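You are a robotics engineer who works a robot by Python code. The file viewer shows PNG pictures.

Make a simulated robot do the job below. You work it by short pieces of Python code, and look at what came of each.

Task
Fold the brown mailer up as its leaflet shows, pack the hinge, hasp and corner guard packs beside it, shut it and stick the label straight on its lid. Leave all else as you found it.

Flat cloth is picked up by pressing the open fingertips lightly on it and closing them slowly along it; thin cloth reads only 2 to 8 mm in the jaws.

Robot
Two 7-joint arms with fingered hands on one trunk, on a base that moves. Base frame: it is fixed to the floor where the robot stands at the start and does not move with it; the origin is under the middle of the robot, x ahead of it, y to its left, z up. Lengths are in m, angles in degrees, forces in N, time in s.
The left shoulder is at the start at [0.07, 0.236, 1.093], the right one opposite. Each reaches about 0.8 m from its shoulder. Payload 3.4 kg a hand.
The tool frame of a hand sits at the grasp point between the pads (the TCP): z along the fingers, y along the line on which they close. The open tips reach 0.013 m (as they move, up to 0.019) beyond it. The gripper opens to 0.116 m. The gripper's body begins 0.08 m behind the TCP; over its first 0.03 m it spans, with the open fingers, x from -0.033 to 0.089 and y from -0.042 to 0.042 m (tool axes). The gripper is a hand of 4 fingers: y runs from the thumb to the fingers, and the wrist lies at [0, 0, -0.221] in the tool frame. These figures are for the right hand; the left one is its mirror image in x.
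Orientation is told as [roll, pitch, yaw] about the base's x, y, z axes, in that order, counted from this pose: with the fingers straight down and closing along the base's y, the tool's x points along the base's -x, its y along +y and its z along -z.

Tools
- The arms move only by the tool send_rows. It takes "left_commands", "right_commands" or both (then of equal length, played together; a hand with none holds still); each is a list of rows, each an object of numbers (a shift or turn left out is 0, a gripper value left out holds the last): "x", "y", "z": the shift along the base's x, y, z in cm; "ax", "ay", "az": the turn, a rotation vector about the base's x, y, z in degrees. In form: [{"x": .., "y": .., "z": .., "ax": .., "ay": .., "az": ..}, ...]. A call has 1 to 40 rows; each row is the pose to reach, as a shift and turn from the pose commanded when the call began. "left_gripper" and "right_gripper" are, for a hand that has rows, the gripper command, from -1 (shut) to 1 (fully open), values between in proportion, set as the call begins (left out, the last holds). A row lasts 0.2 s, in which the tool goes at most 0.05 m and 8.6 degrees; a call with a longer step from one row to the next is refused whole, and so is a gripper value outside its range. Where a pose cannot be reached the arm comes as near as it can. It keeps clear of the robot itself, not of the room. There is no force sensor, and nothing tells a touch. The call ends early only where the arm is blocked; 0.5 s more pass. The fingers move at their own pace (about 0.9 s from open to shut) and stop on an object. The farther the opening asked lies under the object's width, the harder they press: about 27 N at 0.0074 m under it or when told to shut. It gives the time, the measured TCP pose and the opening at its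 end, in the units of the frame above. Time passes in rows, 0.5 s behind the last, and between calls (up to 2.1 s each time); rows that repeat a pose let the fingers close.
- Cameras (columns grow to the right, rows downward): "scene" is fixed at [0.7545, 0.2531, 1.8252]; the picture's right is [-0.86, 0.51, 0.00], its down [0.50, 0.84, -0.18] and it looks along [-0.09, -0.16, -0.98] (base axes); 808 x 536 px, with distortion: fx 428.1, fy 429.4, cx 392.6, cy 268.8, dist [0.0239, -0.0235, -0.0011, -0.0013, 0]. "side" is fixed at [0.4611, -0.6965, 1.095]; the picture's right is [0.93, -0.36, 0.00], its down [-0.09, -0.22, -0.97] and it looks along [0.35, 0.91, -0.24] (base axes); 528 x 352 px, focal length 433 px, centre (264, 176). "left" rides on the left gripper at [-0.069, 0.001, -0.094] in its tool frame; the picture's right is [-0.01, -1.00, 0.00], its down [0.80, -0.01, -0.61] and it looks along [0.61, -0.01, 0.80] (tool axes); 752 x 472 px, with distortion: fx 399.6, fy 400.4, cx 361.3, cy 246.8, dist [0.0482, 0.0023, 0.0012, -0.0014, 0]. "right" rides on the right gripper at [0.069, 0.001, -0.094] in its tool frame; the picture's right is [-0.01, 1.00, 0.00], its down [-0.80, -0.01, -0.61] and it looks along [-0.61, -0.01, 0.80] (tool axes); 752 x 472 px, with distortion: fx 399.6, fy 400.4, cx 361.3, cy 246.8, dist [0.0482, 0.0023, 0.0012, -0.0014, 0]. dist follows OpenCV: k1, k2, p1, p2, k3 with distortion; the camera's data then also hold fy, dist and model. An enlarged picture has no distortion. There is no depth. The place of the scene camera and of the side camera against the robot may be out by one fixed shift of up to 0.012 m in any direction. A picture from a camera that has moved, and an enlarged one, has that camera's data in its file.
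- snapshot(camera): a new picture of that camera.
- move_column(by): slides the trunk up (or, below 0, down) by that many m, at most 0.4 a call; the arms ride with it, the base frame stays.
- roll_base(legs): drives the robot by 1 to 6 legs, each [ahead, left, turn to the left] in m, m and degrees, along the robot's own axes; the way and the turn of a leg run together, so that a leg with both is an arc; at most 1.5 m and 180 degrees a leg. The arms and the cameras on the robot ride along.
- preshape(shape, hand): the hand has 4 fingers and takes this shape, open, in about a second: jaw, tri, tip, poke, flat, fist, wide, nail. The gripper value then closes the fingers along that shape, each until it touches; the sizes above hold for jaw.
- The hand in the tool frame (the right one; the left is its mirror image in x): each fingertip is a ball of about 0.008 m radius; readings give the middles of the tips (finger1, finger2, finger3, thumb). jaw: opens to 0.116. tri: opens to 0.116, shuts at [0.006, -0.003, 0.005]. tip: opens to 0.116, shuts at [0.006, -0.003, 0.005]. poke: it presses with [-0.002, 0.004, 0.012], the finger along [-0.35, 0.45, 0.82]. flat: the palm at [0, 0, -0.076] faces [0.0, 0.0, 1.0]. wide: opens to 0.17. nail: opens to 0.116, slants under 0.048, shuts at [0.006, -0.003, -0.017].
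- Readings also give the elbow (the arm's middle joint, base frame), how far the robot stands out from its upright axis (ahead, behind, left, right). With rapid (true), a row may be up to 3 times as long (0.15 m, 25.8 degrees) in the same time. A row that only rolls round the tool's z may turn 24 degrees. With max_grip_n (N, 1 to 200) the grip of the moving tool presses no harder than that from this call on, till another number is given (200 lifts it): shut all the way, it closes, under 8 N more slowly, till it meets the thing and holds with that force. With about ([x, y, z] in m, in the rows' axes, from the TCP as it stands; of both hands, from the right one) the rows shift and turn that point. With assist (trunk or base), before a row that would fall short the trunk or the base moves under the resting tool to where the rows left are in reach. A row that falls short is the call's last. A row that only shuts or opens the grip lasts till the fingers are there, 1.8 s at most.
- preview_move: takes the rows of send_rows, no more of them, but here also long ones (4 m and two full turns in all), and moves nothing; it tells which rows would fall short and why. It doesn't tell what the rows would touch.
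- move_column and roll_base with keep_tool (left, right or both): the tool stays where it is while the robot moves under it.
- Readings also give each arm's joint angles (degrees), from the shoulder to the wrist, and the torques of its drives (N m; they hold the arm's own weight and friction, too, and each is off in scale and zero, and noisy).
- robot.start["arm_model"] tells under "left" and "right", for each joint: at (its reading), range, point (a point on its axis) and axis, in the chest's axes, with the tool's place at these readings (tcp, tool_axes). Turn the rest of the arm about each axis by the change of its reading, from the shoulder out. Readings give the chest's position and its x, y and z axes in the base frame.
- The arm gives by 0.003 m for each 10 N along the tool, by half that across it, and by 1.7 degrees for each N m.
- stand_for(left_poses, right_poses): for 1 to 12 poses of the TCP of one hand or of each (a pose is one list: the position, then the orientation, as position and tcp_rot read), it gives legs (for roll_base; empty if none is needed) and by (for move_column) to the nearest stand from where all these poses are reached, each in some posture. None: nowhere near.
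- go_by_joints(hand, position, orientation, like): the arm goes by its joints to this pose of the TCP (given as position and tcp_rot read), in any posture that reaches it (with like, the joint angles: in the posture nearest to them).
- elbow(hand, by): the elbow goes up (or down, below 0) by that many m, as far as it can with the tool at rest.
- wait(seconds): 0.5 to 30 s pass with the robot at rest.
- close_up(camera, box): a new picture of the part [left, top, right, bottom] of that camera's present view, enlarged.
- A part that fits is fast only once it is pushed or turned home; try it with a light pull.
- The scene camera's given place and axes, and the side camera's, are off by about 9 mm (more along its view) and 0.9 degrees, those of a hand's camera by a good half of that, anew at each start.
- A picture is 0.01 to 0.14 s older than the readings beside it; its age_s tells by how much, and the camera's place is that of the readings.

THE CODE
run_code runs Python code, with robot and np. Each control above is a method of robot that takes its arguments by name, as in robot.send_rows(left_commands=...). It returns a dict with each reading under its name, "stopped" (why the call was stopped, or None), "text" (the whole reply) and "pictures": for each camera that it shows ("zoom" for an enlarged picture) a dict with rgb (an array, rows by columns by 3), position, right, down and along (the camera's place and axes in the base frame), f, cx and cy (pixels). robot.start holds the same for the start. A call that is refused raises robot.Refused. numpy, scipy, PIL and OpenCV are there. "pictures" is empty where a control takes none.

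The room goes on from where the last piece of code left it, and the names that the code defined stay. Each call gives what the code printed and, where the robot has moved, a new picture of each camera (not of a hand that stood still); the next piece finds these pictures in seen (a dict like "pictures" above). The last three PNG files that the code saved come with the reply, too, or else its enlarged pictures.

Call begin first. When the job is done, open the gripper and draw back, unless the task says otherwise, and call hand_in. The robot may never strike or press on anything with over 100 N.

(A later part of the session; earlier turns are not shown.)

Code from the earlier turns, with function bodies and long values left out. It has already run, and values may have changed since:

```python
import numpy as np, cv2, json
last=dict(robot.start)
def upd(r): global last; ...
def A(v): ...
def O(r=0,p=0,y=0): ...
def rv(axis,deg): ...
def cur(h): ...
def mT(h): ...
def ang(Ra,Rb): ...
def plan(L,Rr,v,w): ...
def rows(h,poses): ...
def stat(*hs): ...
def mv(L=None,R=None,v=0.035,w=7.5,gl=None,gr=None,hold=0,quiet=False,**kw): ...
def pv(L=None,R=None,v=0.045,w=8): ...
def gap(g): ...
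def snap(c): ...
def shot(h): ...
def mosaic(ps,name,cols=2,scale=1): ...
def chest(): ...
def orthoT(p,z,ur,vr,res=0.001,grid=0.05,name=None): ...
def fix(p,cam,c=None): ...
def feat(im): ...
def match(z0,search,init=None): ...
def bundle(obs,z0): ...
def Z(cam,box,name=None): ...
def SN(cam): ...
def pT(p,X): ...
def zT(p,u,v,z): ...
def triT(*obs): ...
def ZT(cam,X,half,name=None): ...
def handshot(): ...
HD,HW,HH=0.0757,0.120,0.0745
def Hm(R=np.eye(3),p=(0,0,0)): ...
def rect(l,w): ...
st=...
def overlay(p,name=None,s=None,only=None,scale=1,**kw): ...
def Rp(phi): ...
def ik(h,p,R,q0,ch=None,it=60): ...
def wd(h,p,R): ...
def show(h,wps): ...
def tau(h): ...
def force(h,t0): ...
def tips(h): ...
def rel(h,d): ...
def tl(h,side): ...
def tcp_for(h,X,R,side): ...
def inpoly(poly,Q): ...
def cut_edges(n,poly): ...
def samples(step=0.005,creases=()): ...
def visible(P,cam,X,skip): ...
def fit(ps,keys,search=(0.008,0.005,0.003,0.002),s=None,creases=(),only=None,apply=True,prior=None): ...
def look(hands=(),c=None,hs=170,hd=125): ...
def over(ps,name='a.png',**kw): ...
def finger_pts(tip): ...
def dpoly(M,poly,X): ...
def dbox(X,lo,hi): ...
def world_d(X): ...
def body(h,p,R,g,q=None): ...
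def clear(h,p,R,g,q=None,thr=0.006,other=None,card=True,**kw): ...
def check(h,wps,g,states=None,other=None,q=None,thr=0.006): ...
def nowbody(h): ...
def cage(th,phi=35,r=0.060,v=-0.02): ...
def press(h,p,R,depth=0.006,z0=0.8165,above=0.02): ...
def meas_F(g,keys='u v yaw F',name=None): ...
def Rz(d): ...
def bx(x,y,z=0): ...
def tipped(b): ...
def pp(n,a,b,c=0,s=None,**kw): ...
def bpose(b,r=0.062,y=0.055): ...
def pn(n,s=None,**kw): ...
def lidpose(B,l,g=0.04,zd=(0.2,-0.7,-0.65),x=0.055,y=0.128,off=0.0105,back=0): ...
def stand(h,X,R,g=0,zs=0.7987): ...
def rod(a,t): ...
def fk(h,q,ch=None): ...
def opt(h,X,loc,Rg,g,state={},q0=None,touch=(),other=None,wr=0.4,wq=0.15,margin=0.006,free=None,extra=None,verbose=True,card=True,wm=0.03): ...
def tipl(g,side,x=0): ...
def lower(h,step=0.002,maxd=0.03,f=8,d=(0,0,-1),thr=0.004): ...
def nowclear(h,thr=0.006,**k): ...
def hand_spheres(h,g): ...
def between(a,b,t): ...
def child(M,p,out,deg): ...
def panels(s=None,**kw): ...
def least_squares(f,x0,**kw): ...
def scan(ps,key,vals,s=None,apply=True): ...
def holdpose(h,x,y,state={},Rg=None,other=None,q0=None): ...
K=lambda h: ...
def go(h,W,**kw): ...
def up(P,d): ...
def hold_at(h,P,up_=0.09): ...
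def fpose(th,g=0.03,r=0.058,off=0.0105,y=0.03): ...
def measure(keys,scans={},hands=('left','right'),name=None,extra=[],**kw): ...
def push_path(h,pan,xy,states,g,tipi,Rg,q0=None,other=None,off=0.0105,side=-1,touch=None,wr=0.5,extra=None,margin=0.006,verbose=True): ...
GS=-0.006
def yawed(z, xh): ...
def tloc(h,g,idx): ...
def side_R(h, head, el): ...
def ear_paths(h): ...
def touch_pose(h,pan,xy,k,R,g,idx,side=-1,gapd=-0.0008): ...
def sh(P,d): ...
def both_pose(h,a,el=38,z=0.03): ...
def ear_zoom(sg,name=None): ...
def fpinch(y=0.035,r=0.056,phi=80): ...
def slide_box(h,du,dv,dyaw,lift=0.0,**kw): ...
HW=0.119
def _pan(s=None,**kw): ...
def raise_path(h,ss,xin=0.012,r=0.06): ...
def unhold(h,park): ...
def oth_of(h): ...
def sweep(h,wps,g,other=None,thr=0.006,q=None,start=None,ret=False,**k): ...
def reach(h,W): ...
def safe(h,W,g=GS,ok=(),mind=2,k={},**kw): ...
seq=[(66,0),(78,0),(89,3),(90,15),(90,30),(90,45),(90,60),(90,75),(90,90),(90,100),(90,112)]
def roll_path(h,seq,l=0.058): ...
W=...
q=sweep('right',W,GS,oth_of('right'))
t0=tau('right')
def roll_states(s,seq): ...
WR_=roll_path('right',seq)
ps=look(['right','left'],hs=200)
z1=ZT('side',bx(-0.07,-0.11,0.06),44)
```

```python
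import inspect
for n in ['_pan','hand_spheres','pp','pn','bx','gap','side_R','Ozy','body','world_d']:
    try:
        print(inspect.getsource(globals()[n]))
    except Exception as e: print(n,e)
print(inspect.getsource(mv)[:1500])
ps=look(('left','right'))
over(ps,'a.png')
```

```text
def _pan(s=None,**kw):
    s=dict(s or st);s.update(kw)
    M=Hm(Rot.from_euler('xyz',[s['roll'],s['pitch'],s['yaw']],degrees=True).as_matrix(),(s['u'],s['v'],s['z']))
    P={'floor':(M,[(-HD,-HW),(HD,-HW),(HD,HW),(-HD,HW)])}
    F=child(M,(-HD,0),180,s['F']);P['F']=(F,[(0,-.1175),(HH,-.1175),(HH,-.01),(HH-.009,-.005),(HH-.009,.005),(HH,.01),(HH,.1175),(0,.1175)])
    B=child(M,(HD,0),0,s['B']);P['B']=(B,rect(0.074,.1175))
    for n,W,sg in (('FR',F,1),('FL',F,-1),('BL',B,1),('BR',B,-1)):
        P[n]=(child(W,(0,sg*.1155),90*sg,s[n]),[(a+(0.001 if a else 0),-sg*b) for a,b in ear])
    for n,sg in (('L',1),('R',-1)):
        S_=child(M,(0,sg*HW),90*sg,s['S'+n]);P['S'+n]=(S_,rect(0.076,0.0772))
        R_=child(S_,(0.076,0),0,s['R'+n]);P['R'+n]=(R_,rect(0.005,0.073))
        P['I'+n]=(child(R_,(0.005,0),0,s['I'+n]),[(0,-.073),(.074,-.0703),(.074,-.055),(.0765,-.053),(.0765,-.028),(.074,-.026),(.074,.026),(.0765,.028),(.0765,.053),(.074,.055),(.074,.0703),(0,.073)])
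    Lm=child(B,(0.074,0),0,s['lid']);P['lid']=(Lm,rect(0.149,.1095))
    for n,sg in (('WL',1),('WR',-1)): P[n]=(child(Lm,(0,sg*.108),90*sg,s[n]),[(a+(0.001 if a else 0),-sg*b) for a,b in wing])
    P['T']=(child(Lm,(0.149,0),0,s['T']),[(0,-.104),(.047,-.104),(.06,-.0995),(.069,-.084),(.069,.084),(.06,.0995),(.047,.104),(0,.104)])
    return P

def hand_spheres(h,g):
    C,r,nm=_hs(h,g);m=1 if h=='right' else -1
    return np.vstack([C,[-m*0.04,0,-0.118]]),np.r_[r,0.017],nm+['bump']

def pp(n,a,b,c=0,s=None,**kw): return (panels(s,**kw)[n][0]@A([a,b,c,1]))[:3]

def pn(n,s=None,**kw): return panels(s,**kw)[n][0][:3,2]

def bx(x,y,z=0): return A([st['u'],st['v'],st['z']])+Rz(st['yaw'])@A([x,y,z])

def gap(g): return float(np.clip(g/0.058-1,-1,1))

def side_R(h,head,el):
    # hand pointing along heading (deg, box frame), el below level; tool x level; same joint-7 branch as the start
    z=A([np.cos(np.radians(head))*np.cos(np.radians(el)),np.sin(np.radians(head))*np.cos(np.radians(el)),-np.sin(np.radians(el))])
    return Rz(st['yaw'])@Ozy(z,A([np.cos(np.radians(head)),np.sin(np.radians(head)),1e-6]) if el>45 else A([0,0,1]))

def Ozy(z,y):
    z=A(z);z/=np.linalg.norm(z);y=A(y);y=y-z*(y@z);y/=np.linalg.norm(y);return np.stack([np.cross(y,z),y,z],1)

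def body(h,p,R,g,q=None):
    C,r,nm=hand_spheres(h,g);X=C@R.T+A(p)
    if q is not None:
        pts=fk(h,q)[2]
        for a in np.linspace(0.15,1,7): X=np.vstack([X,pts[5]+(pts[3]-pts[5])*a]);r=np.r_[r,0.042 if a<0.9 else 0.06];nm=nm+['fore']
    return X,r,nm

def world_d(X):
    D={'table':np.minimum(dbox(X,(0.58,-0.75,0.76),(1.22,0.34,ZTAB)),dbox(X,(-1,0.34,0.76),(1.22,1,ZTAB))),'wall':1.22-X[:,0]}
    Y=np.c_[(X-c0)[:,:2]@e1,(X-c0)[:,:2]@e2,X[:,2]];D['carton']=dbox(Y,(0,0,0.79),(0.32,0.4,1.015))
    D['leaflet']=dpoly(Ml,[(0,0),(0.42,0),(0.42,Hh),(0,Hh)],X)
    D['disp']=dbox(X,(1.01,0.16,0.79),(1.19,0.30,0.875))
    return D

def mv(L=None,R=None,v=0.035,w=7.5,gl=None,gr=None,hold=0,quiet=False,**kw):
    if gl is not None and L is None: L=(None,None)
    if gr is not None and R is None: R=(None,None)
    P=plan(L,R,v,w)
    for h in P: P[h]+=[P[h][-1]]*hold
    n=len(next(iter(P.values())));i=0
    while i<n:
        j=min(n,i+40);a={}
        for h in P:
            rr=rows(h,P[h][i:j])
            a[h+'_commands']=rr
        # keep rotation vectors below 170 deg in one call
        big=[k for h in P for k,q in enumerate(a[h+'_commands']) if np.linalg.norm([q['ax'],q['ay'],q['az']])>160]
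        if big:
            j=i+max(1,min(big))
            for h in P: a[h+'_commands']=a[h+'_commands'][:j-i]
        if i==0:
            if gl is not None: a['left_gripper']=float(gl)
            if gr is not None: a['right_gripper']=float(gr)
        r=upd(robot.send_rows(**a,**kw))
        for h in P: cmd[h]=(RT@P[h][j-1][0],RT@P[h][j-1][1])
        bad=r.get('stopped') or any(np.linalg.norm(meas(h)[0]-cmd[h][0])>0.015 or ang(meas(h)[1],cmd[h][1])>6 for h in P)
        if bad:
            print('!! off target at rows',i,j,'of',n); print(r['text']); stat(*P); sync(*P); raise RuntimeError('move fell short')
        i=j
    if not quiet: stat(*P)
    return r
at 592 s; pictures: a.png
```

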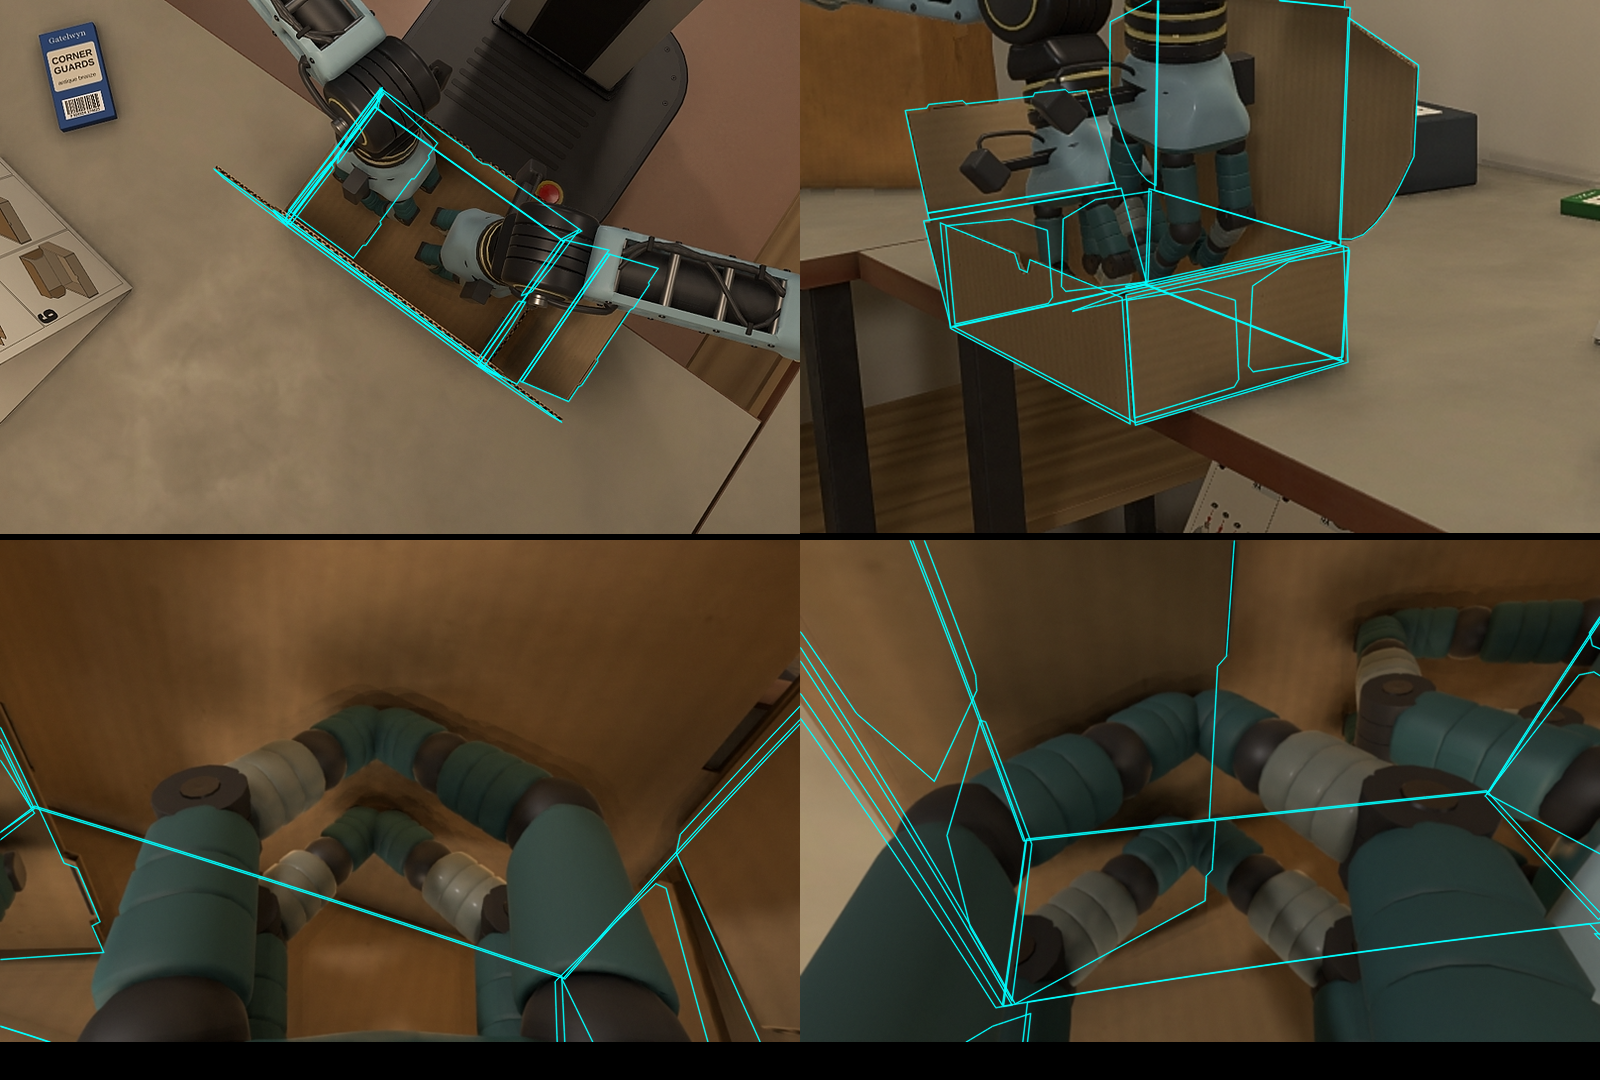

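```python
print(HW,HD,HH)
stat('left','right')
print(cur('right')[1].round(2)); print(tips('right').round(4))
print(last['right_joint angles'])
for w in WR_: print(w[0].round(3), w[1][:,2].round(2))
```

```text
0.119 0.0757 0.0745
left p [ 0.6243 -0.0034  0.8161] rpy [  14.4    0.6 -170.4] err mm [-1.1  1.9 10.6] deg 0.6 gap 0.0001 q [49.9, 31.2, -81.4, 101.9, 56.3, -70.1, -11.1]
right p [ 0.6181 -0.0943  0.8734] rpy [ 8.9 -4.2 -0.2] err mm [-1.3 -2.6 -0.3] deg 0.3 gap 0.0 q [63.4, 38.2, -87.9, 113.3, 63.1, -75.5, -14.0]
[[-1.   -0.    0.07]
 [ 0.01  0.99  0.15]
 [-0.07  0.15 -0.99]]
[[ 0.5989 -0.0871  0.8671]
 [ 0.6372 -0.0861  0.8722]
 [ 0.6369 -0.0968  0.8699]
 [ 0.5991 -0.0967  0.8673]]
[63.4, 38.2, -87.9, 113.3, 63.1, -75.5, -14.0]
[ 0.619 -0.232  0.92 ] [ 0.02  0.97 -0.26]
[ 0.619 -0.205  0.933] [ 0.03  0.94 -0.34]
[ 0.619 -0.176  0.94 ] [ 0.04  0.9  -0.44]
[ 0.619 -0.16   0.942] [ 0.05  0.82 -0.57]
[ 0.619 -0.143  0.941] [ 0.05  0.71 -0.71]
[ 0.619 -0.127  0.935] [ 0.06  0.59 -0.8 ]
[ 0.619 -0.112  0.925] [ 0.06  0.47 -0.88]
[ 0.619 -0.102  0.912] [ 0.07  0.37 -0.93]
[ 0.619 -0.095  0.897] [ 0.07  0.26 -0.96]
[ 0.619 -0.092  0.886] [ 0.07  0.21 -0.98]
[ 0.619 -0.092  0.874] [ 0.07  0.15 -0.99]
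at 592 s; pictures: none, as the robot has not moved
```

```python
def strad_R(h,tilt=0,lean=-2):
    sg=1 if h=='right' else -1
    R0=O(0,0,0) if h=='right' else O(0,0,180)
    return Rz(st['yaw'])@rv([0,1,0],lean)@rv([1,0,0],sg*tilt)@R0
def strad(h,S_,t,l,tilt,g=None,dout=0.0,x=0.0):
    s='R' if h=='right' else 'L';k=roll_states(s,[(S_,t)])[0];R=strad_R(h,tilt)
    def pose(g): return touch_pose(h,'I'+s,(l,x),k,R,g,[0,1],gapd=-0.0003)
    def dS(g):
        p,_=pose(g);C,r,nm=hand_spheres(h,g);sel=np.array([n[-1] in '23' and n[:3] in('tip','nai','mid','pro') for n in nm])
        M,poly=panels(**k)['S'+s];Y=C[sel]@R.T+p
        sd=-(Y-M[:3,3])@M[:3,2]; hh=(Y-M[:3,3])@M[:3,0]
        d=np.where(hh<0.078,sd,np.hypot(sd,hh-0.078))-0.001-r[sel]
        return d.min()
    if g is None:
        for g in np.arange(0.09,0.002,-0.0005):
            if dS(g)<dout: break
    return pose(g),float(g),k,dS(g)
print(O(0,0,0).round(2), strad_R('right',10).round(2))
SQ=[(68,70,.058,8,.085),(80,72,.058,8,.08),(90,75,.058,8,.075),(90,90,.058,6,.07),(90,100,.058,4,None),(90,110,.058,2,None),(90,120,.058,0,None),(90,130,.058,0,None),(90,140,.058,0,None),(90,150,.056,0,None),(90,160,.055,0,None),(90,170,.054,0,None),(90,180,.054,0,None)]
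PR=[strad('right',*a) for a in SQ]
for a,(P,g,k,d) in zip(SQ,PR):
    q,e=ik('right',P[0],P[1],last['right_joint angles'])
    print(a[:2],P[0].round(4),'g %.4f dS %.1f'%(g,d*1000),q.round(0),'%.4f'%e,clear('right',P[0],P[1],g,q,0.005,oth_of('right'),**k))
```

```text
[[-1.  0.  0.]
 [ 0.  1.  0.]
 [ 0.  0. -1.]] [[-1.   -0.    0.04]
 [ 0.01  0.98  0.17]
 [-0.03  0.17 -0.98]]
(68, 70) [ 0.6197 -0.2     0.9215] g 0.0850 dS 64.1 [ 68.  58. -83. 121.  76. -78. -28.] 0.0001 ['nail0-IR:-0']
(80, 72) [ 0.6199 -0.1701  0.916 ] g 0.0800 dS 44.7 [ 67.  52. -84. 119.  74. -78. -23.] 0.0000 ['nail0-IR:-0']
(90, 75) [ 0.62   -0.1456  0.9054] g 0.0750 dS 27.2 [ 66.  47. -85. 117.  71. -78. -20.] 0.0001 ['nail0-IR:-0']
(90, 90) [ 0.62   -0.1367  0.8911] g 0.0700 dS 12.5 [ 66.  44. -86. 115.  69. -79. -18.] 0.0000 ['nail0-IR:-0']
(90, 100) [ 0.6199 -0.1295  0.8815] g 0.0590 dS -0.4 [ 66.  41. -88. 113.  67. -80. -17.] 0.0000 ['tip3-SR:-1', 'tip2-RR:0', 'nail0-IR:-1']
(90, 110) [ 0.6199 -0.1295  0.8718] g 0.0585 dS -0.4 [ 65.  39. -89. 111.  66. -81. -16.] 0.0000 ['tip3-FR:4', 'tip2-BR:4', 'tip3-SR:-1', 'mid2-RR:3', 'nail0-IR:-0']
(90, 120) [ 0.6199 -0.1195  0.8868] g 0.0625 dS -4.7 [ 67.  36. -89. 111.  67. -85. -14.] 0.0000 ['tip3-SR:-3', 'tip3-RR:-4', 'tip3-IR:-0', 'nail0-other:29']
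(90, 130) [ 0.6199 -0.1172  0.8815] g 0.0700 dS -6.7 [ 67.  35. -89. 110.  66. -85. -14.] 0.0000 ['tip3-FR:4', 'tip2-BR:3', 'tip3-SR:-7', 'tip3-RR:-6', 'tip3-IR:-1', 'nail0-other:21']
(90, 140) [ 0.6199 -0.1163  0.868 ] g 0.0665 dS -9.3 [ 66.  35. -90. 109.  65. -83. -14.] 0.0000 ['tip3-FR:-5', 'tip2-BR:-5', 'tip3-SR:-10', 'mid2-RR:-5', 'mid2-IR:-0', 'mid0-other:18']
(90, 150) [ 0.6199 -0.1157  0.8567] g 0.0570 dS -14.7 [ 65.  34. -91. 108.  64. -82. -14.] 0.0000 ['tip3-FR:-9', 'tip2-BR:-9', 'mid2-SR:-10', 'mid2-RR:-6', 'mid2-IR:-1', 'mid0-other:17']
(90, 160) [ 0.6199 -0.1164  0.8454] g 0.0475 dS -18.7 [ 64.  34. -91. 107.  62. -81. -15.] 0.0000 ['mid3-FR:-9', 'mid2-BR:-9', 'mid2-SR:-10', 'mid2-RR:-3', 'tip2-IR:-1', 'prox0-other:14']
(90, 170) [ 0.6199 -0.122   0.8353] g 0.0445 dS -14.6 [ 63.  35. -92. 106.  62. -80. -15.] 0.0000 ['tip3-FR:-9', 'tip2-BR:-9', 'mid2-SR:-9', 'prox3-RR:3', 'tip2-IR:-1', 'prox0-other:15']
(90, 180) [ 0.6198 -0.1301  0.8257] g 0.0435 dS -7.0 [ 62.  36. -92. 106.  61. -78. -16.] 0.0000 ['tip3-FR:-3', 'tip2-BR:-3', 'tip3-SR:-7', 'prox3-RR:4', 'tip3-IR:-1', 'prox0-other:20']
at 592 s; pictures: none, as the robot has not moved
```

```python
def strad(h,S_,t,l,tilt,g=None,dout=0.0,x=0.0,din=-0.0003):
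    s='R' if h=='right' else 'L';k=roll_states(s,[(S_,t)])[0];R=strad_R(h,tilt);PN=panels(**k)
    def pose(g):
        M,poly=PN['I'+s];n=-M[:3,2];C,r,nm=hand_spheres(h,g);sel=np.array([q[-1] in '01' and q[:3] in('tip','nai','mid','pro') for q in nm])
        X=(M@A([l,x,0,1]))[:3];p=X-R@tloc(h,g,[0,1]);Y=C[sel]@R.T
        for o in np.arange(0.03,0,-0.0002):
            if (dpoly(M,poly,Y+p+n*o)-0.001-r[sel]).min()<din: break
        return (p+n*o,R)
    def dS(g):
        p,_=pose(g);C,r,nm=hand_spheres(h,g);sel=np.array([n[-1] in '23' and n[:3] in('tip','nai','mid','pro') for n in nm])
        M,poly=PN['S'+s];Y=C[sel]@R.T+p
        sd=-(Y-M[:3,3])@M[:3,2]; hh=(Y-M[:3,3])@M[:3,0]
        d=np.where(hh<0.078,sd,np.hypot(sd,hh-0.078))-0.001-r[sel]
        return d.min()
    if g is None:
        a,b=0.0,0.1
        for i in range(12):
            g=(a+b)/2
            if dS(g)<dout: a=g
            else: b=g
    return pose(g),float(g),k,dS(g)
PR=[strad('right',*a) for a in SQ]
for a,(P,g,k,d) in zip(SQ,PR):
    q,e=ik('right',P[0],P[1],last['right_joint angles'])
    print(a[:2],P[0].round(4),'g %.4f dS %.1f'%(g,d*1000),q.round(0),'%.4f'%e,clear('right',P[0],P[1],g,q,0.005,oth_of('right'),**k))
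print(strad_R('left',8).round(2))
```

```text
(68, 70) [ 0.6197 -0.1996  0.9211] g 0.0850 dS 63.5 [ 67.  58. -83. 121.  76. -78. -27.] 0.0001 ['nail0-IR:-1']
(80, 72) [ 0.6199 -0.1699  0.9157] g 0.0800 dS 44.4 [ 67.  52. -84. 119.  74. -78. -23.] 0.0000 ['nail0-IR:-1']
(90, 75) [ 0.62   -0.1455  0.9049] g 0.0750 dS 26.9 [ 66.  47. -85. 117.  71. -78. -20.] 0.0001 ['nail0-IR:-1']
(90, 90) [ 0.62   -0.1367  0.8906] g 0.0700 dS 12.4 [ 66.  44. -87. 115.  69. -79. -18.] 0.0000 ['nail0-IR:-1']
(90, 100) [ 0.6199 -0.1297  0.8811] g 0.0593 dS 0.0 [ 66.  41. -88. 113.  67. -80. -17.] 0.0000 ['tip2-SR:-0', 'tip2-RR:1', 'nail0-IR:-1']
(90, 110) [ 0.6199 -0.1297  0.8713] g 0.0587 dS 0.0 [ 65.  39. -89. 111.  66. -81. -16.] 0.0000 ['tip3-FR:4', 'tip2-BR:4', 'tip2-SR:-0', 'mid2-RR:3', 'nail0-IR:-1']
(90, 120) [ 0.6198 -0.1309  0.8616] g 0.0560 dS 0.0 [ 65.  37. -90. 110.  64. -82. -15.] 0.0000 ['tip3-FR:4', 'tip2-BR:4', 'tip2-SR:-0', 'nail0-IR:-1', 'mid0-other:33']
(90, 130) [ 0.6198 -0.1332  0.8511] g 0.0512 dS -0.0 [ 64.  37. -91. 109.  63. -81. -16.] 0.0000 ['tip3-FR:4', 'tip2-BR:4', 'tip3-SR:-1', 'nail0-IR:-1', 'prox0-other:31']
(90, 140) [ 0.6198 -0.1364  0.8421] g 0.0449 dS -0.0 [ 63.  38. -91. 108.  62. -80. -16.] 0.0000 ['tip3-FR:4', 'tip2-BR:4', 'tip3-SR:-1', 'tip0-IR:-1', 'prox0-other:30']
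(90, 150) [ 0.6198 -0.1406  0.8364] g 0.0365 dS -0.0 [ 63.  38. -92. 108.  62. -79. -17.] 0.0000 ['tip3-FR:4', 'tip2-BR:4', 'tip2-SR:-1', 'tip0-IR:-1', 'prox0-other:33']
(90, 160) [ 0.6198 -0.1448  0.8315] g 0.0281 dS 0.0 [ 62.  39. -92. 108.  61. -78. -17.] 0.0000 ['tip3-FR:4', 'tip2-BR:4', 'tip2-SR:-0', 'tip0-IR:-1']
(90, 170) [ 0.6197 -0.1494  0.8283] g 0.0189 dS 0.0 [ 62.  39. -92. 108.  61. -78. -18.] 0.0000 ['tip3-FR:4', 'tip2-BR:4', 'tip3-SR:-0', 'tip0-IR:-1']
(90, 180) [ 0.6197 -0.1541  0.8257] g 0.0095 dS 0.0 [ 62.  40. -92. 108.  61. -77. -18.] 0.0001 ['tip0-FR:2', 'tip1-BR:1', 'tip3-SR:-0', 'tip1-IR:-1']
[[ 1.   -0.01  0.03]
 [-0.01 -0.99 -0.14]
 [ 0.03  0.14 -0.99]]
at 592 s; pictures: none, as the robot has not moved
```

```python
W=[WR_[i] for i in (9,8,7,6,5)]
go('right',W,v=0.012,quiet=True)
P0=sh(PR[0][0],(0,-0.02,0.035))
go('right',[rel('right',(0,-0.01,0.02)),P0],v=0.02,quiet=True,max_grip_n=15)
mv(gr=gap(0.085),hold=3)
st['IR']=0;st['RR']=65;st['SR']=70
ps=look(('right',),hs=200)
scan(ps,'SR',np.arange(60,92,1.0));scan(ps,'RR',np.arange(40,95,1.0));fit(ps,['SR','RR','u','v','yaw'],search=(0.004,0.003,0.002));over(ps,'a.png')
print(tips('right').round(4)); print(last['right_fingertips'])
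```

```text
right p [ 0.6175 -0.22    0.9556] rpy [ 7.9 -2.3 -0.4] err mm [-2.2 -0.4 -0.5] deg 0.3 gap 0.0863 q [69.3, 63.8, -78.6, 124.7, 80.5, -81.2, -29.9]
scan SR 75.0 score 35.9 next 80.0 28.8
scan RR 78.0 score 27.9 next 66.0 27.7
fit {'SR': 74.5, 'RR': 78.2, 'u': 0.62, 'v': -0.0386, 'yaw': -0.6} med mm 0.64 {'floor': 7, 'F': 50, 'FL': 17, 'BL': 23, 'BR': 2, 'SL': 21, 'IL': 48, 'SR': 25, 'IR': 74, 'FR': 1, 'WL': 13, 'WR': 35}
[[ 0.599  -0.1691  0.9567]
 [ 0.6377 -0.1695  0.9585]
 [ 0.6375 -0.2697  0.9445]
 [ 0.5984 -0.2692  0.943 ]]
[[0.0188, 0.0505, 0.0051], [-0.0199, 0.0504, 0.0049], [-0.0198, -0.0507, 0.005], [0.0193, -0.0505, 0.0049]]
at 599 s; pictures: scene, right, side, a.png
```

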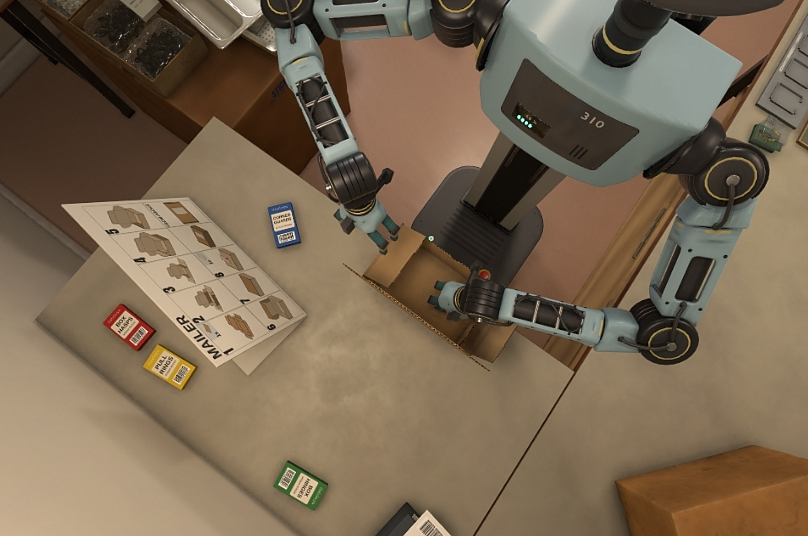

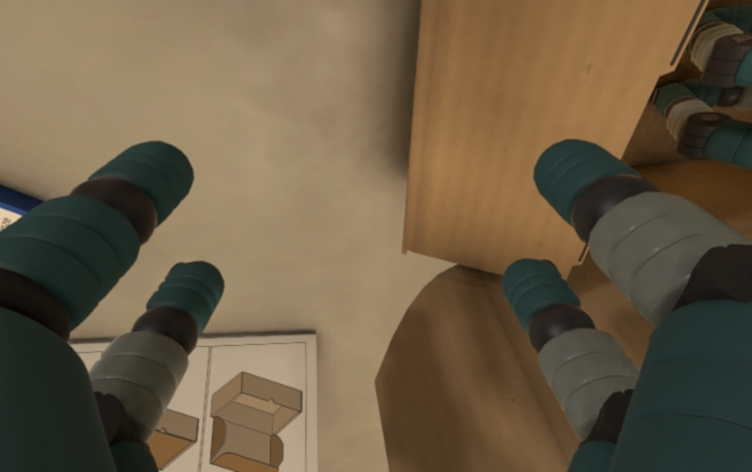

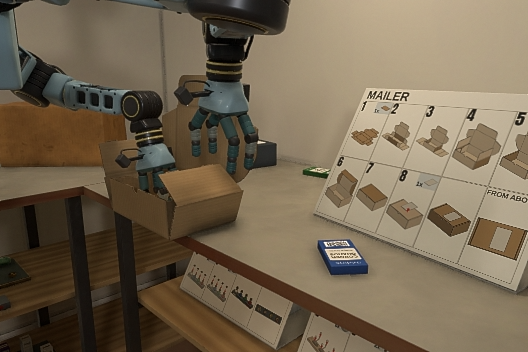

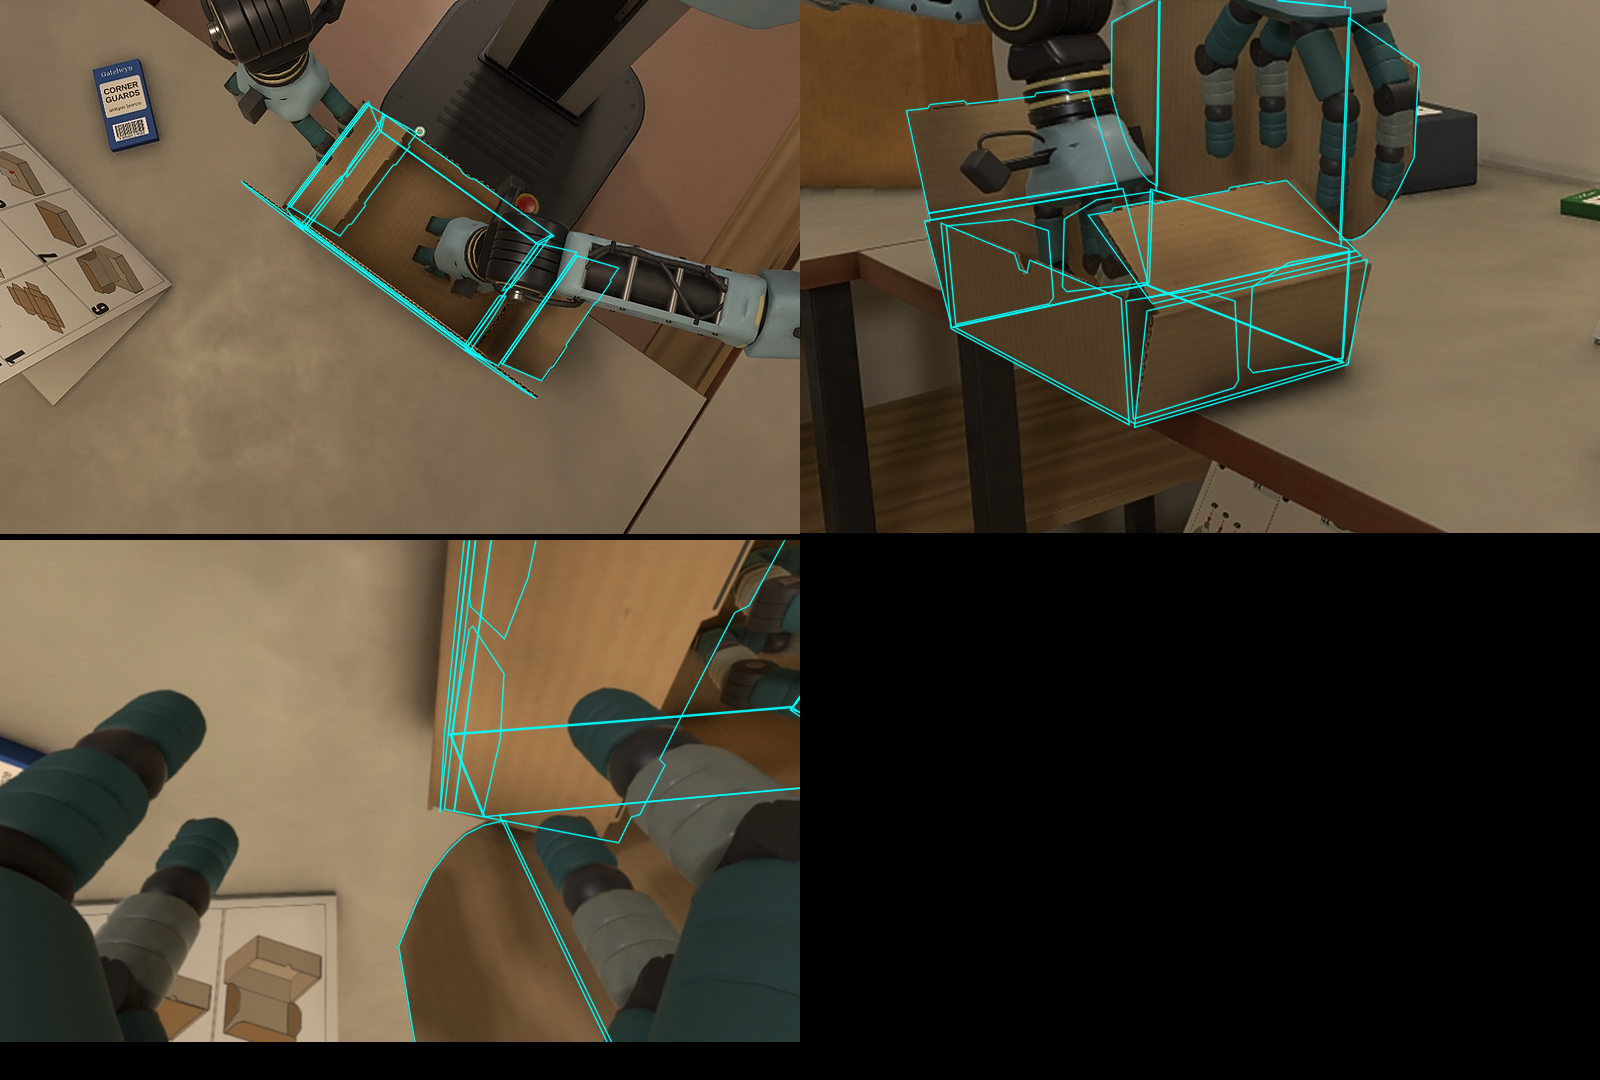

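```python
st['v']=-0.038;st['yaw']=-0.45
SQ=[(73,76,.058,8,.085),(82,78,.058,8,.08),(90,80,.058,8,.075),(90,90,.058,6,.07),(90,100,.058,4,.064),(90,110,.058,2,None),(90,120,.058,0,None),(90,130,.058,0,None),(90,140,.058,0,None),(90,150,.056,0,None),(90,160,.055,0,None),(90,170,.054,0,None),(90,180,.054,0,None)]
PR=[strad('right',*a) for a in SQ]
def run_strad(h,PP,hold=0):
    for P,g,k,d in PP:
        go(h,[P],v=0.005,quiet=True,hold=hold,**{'g'+h[0]:gap(g)})
        print('%.4f'%g,'gap',last[h+'_opening'] if h+'_opening' in last else '', 'err',((mT(h)[0]-cur(h)[0])*1000).round(1),'F',force(h,t0).round(1),'tips y',[round(t[1],4) for t in last[h+'_fingertips']])
    st.update(k)
go('right',[sh(PR[0][0],(0,-0.004,0.012))],v=0.015,quiet=True);t0=tau('right')
run_strad('right',PR[:7])
ps=look(('right','left'),hs=170);over(ps,'a.png')
```

```text
0.0850 gap  err [-1.7 -0.7  0.9] F [-1.1  0.2  1.9] tips y [0.0505, 0.0504, -0.0507, -0.0505]
0.0800 gap  err [-1.8 -1.   0.6] F [-0.8 -0.1 -0. ] tips y [0.049, 0.0483, -0.0485, -0.0475]
0.0750 gap  err [-1.7 -1.4 -0.4] F [-0.3  0.9 -2.3] tips y [0.0456, 0.0443, -0.0465, -0.046]
0.0700 gap  err [-0.6 -2.1 -0.3] F [ 0.   0.6 -3.4] tips y [0.0473, 0.0422, -0.0415, -0.0424]
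0.0640 gap  err [ 0.2 -0.2 -0.5] F [ 0.4  0.5 -3.5] tips y [0.0378, 0.037, -0.0378, -0.0392]
0.0587 gap  err [ 0.  -1.   1.4] F [ 0.2  0.2 -1.3] tips y [0.0411, 0.037, -0.0393, -0.0392]
0.0560 gap  err [ 1.1 -2.5  2.6] F [-0.6 -3.8  3.5] tips y [0.0306, 0.025, -0.0319, -0.0317]
at 609 s; pictures: scene, right, side, a.png
```

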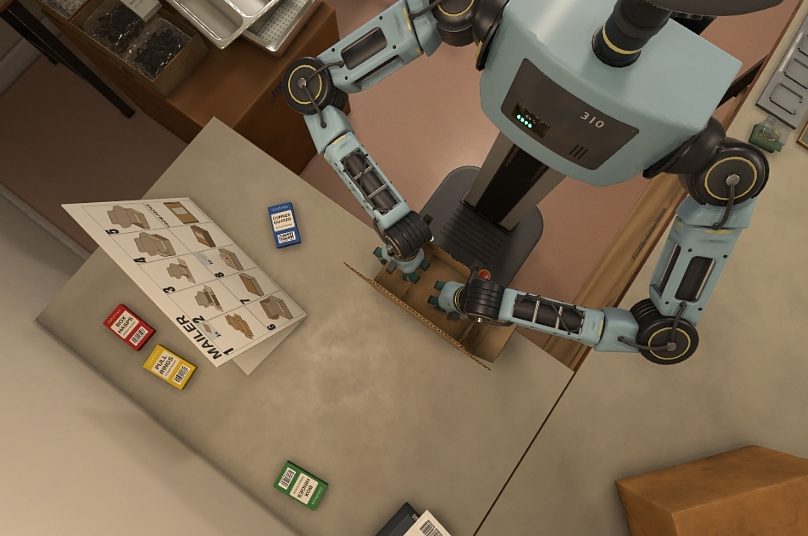

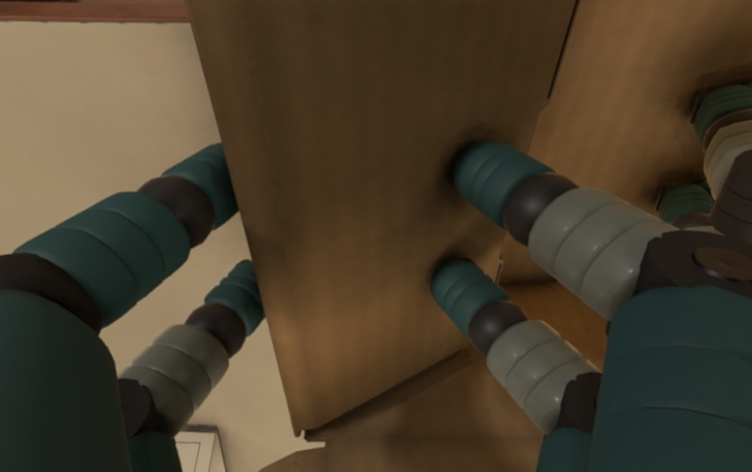

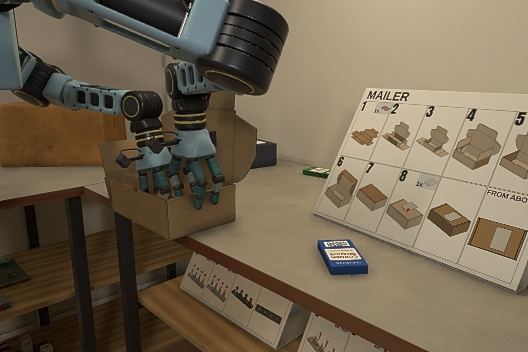

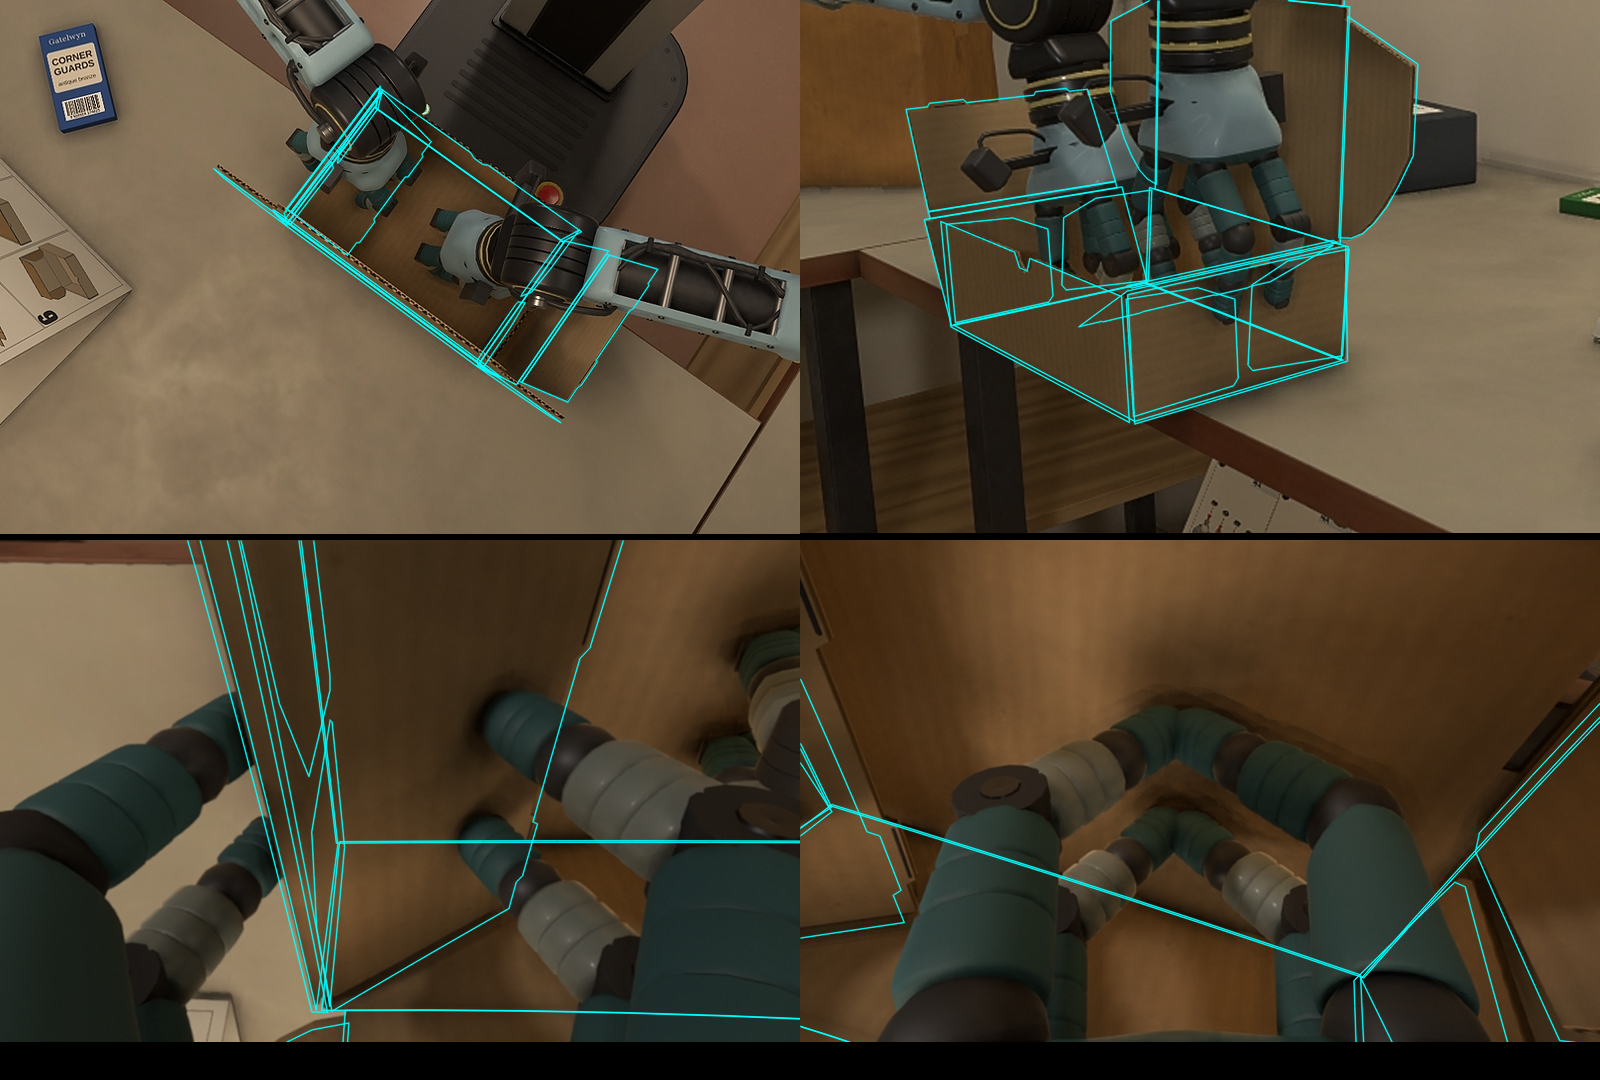

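```python
print({k:v for k,v in last.items() if k.startswith('right')})
print(tips('right').round(4))
fit(ps,['u','v','yaw','B','SR','IR'],search=(0.004,0.003,0.002))
r=upd(robot.wait(seconds=1)); print(r['text'])
```

```text
{'right_position': [0.6233, 0.119, 0.8642], 'right_tcp_rot': [-0.1, -2.5, 22.5], 'right_finger_gap': 0.0454, 'right_shape': 'jaw', 'right_fingertips': [[0.0188, 0.0306, 0.0048], [-0.019, 0.025, 0.0048], [-0.0193, -0.0319, 0.0046], [0.0187, -0.0317, 0.0047]], 'right_joint angles': [63.4, 38.7, -88.1, 111.6, 62.9, -83.5, -15.4], 'right_joint torques': [10.57, 0.38, 5.37, 2.7, -0.03, 1.18, 0.3], 'right_elbow': [0.624, -0.1853, 1.1283], "right joints allow a turn about the tool's z of": [220.0, -160.0]}
[[ 0.6019 -0.1033  0.8585]
 [ 0.6397 -0.1092  0.8602]
 [ 0.6394 -0.1661  0.8605]
 [ 0.6015 -0.1655  0.8587]]
fit {'u': 0.6203, 'v': -0.0372, 'yaw': -0.4, 'B': 84.8, 'SR': 90.9, 'IR': 34.6} med mm 0.44 {'floor': 11, 'F': 53, 'FR': 8, 'FL': 28, 'BL': 22, 'SL': 19, 'IL': 40, 'SR': 29, 'IR': 72, 'BR': 6, 'WL': 7, 'WR': 27}
time_s: 610.5
left_position: [0.5761, 0.2407, 0.816]
left_tcp_rot: [14.5, 0.6, -147.4]
left_finger_gap: 0.0001
left_shape: jaw
left_fingertips: [[-0.0197, 0.0061, 0.0034], [0.0187, 0.0069, 0.0051], [0.019, -0.0021, 0.0027], [-0.0193, -0.003, 0.0022]]
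left_joint angles: [50.0, 31.3, -81.4, 102.0, 56.5, -70.3, -11.1]
left_joint torques: [3.58, 1.14, -1.43, -0.57, -0.18, -0.08, 0.03]
left_elbow: [0.3212, 0.4853, 1.0743]
right_position: [0.6215, 0.1203, 0.8633]
right_tcp_rot: [0.0, -2.3, 22.6]
right_finger_gap: 0.0493
right_shape: jaw
right_fingertips: [[0.0185, 0.0337, 0.0034], [-0.0196, 0.0301, 0.0042], [-0.0185, -0.0343, 0.0054], [0.0189, -0.0336, 0.0046]]
right_joint angles: [63.3, 38.6, -88.1, 111.5, 62.9, -83.3, -15.5]
right_joint torques: [12.2, 1.02, 5.8, 3.37, -0.01, 0.72, 0.33]
right_elbow: [0.6241, -0.186, 1.1263]
trunk travel left (down, up): [-0.738, 0.202]
robot x, y, heading: [0.218, 0.0603, 22.9]
stands out: [0.437, 0.263, 0.417, 0.444]
chest position: [0.2181, 0.0595, 1.2303]
chest axes: [[0.9203, 0.3912, 0.0002], [-0.3912, 0.9203, 0.0], [-0.0002, -0.0001, 1.0]]
at 610 s; pictures: scene, side
```

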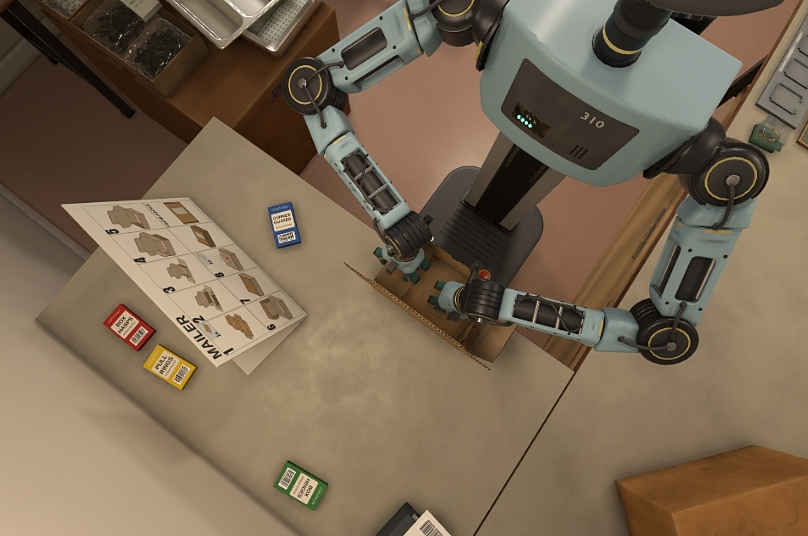

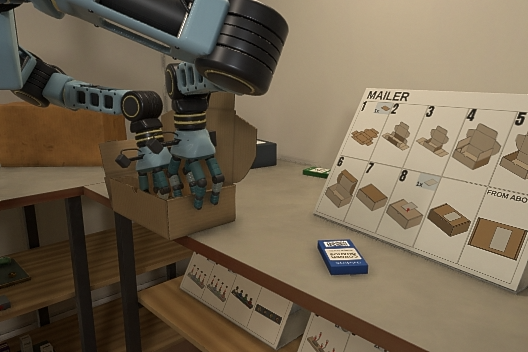

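```python
def run_strad(h,PP,hold=1):
    for P,g,k,d in PP:
        go(h,[P],v=0.004,quiet=True,hold=hold,**{'g'+h[0]:gap(g)})
        print('%.4f'%g,'gap',last[h+'_finger_gap'],'err',((mT(h)[0]-cur(h)[0])*1000).round(1),'F',force(h,t0).round(1),'tips v',tips(h)[:,1].round(4),'z',tips(h)[:,2].mean().round(4))
    st.update(k)
st['v']=-0.0375
PR=[strad('right',*a) for a in SQ]
run_strad('right',PR[7:11])
ps=look(('right','left'),hs=170);over(ps,'a.png')
```

```text
0.0512 gap 0.0513 err [-0.4 -1.1  1. ] F [-0.4  1.1 -0.1] tips v [-0.1006 -0.1045 -0.1689 -0.1684] z 0.8476
0.0449 gap 0.0434 err [-0.4  0.1  0.3] F [0.3 0.1 0.4] tips v [-0.1073 -0.1097 -0.1658 -0.1665] z 0.8377
0.0365 gap 0.0313 err [-1.4 -2.1  0.3] F [ 1.4 -2.6  0.1] tips v [-0.1237 -0.1256 -0.1664 -0.1661] z 0.8331
0.0281 gap 0.0282 err [-0.2 -1.6  2.6] F [-0.7 -0.9  7.2] tips v [-0.1293 -0.1309 -0.1664 -0.1657] z 0.831
at 616 s; pictures: scene, right, side, a.png
```

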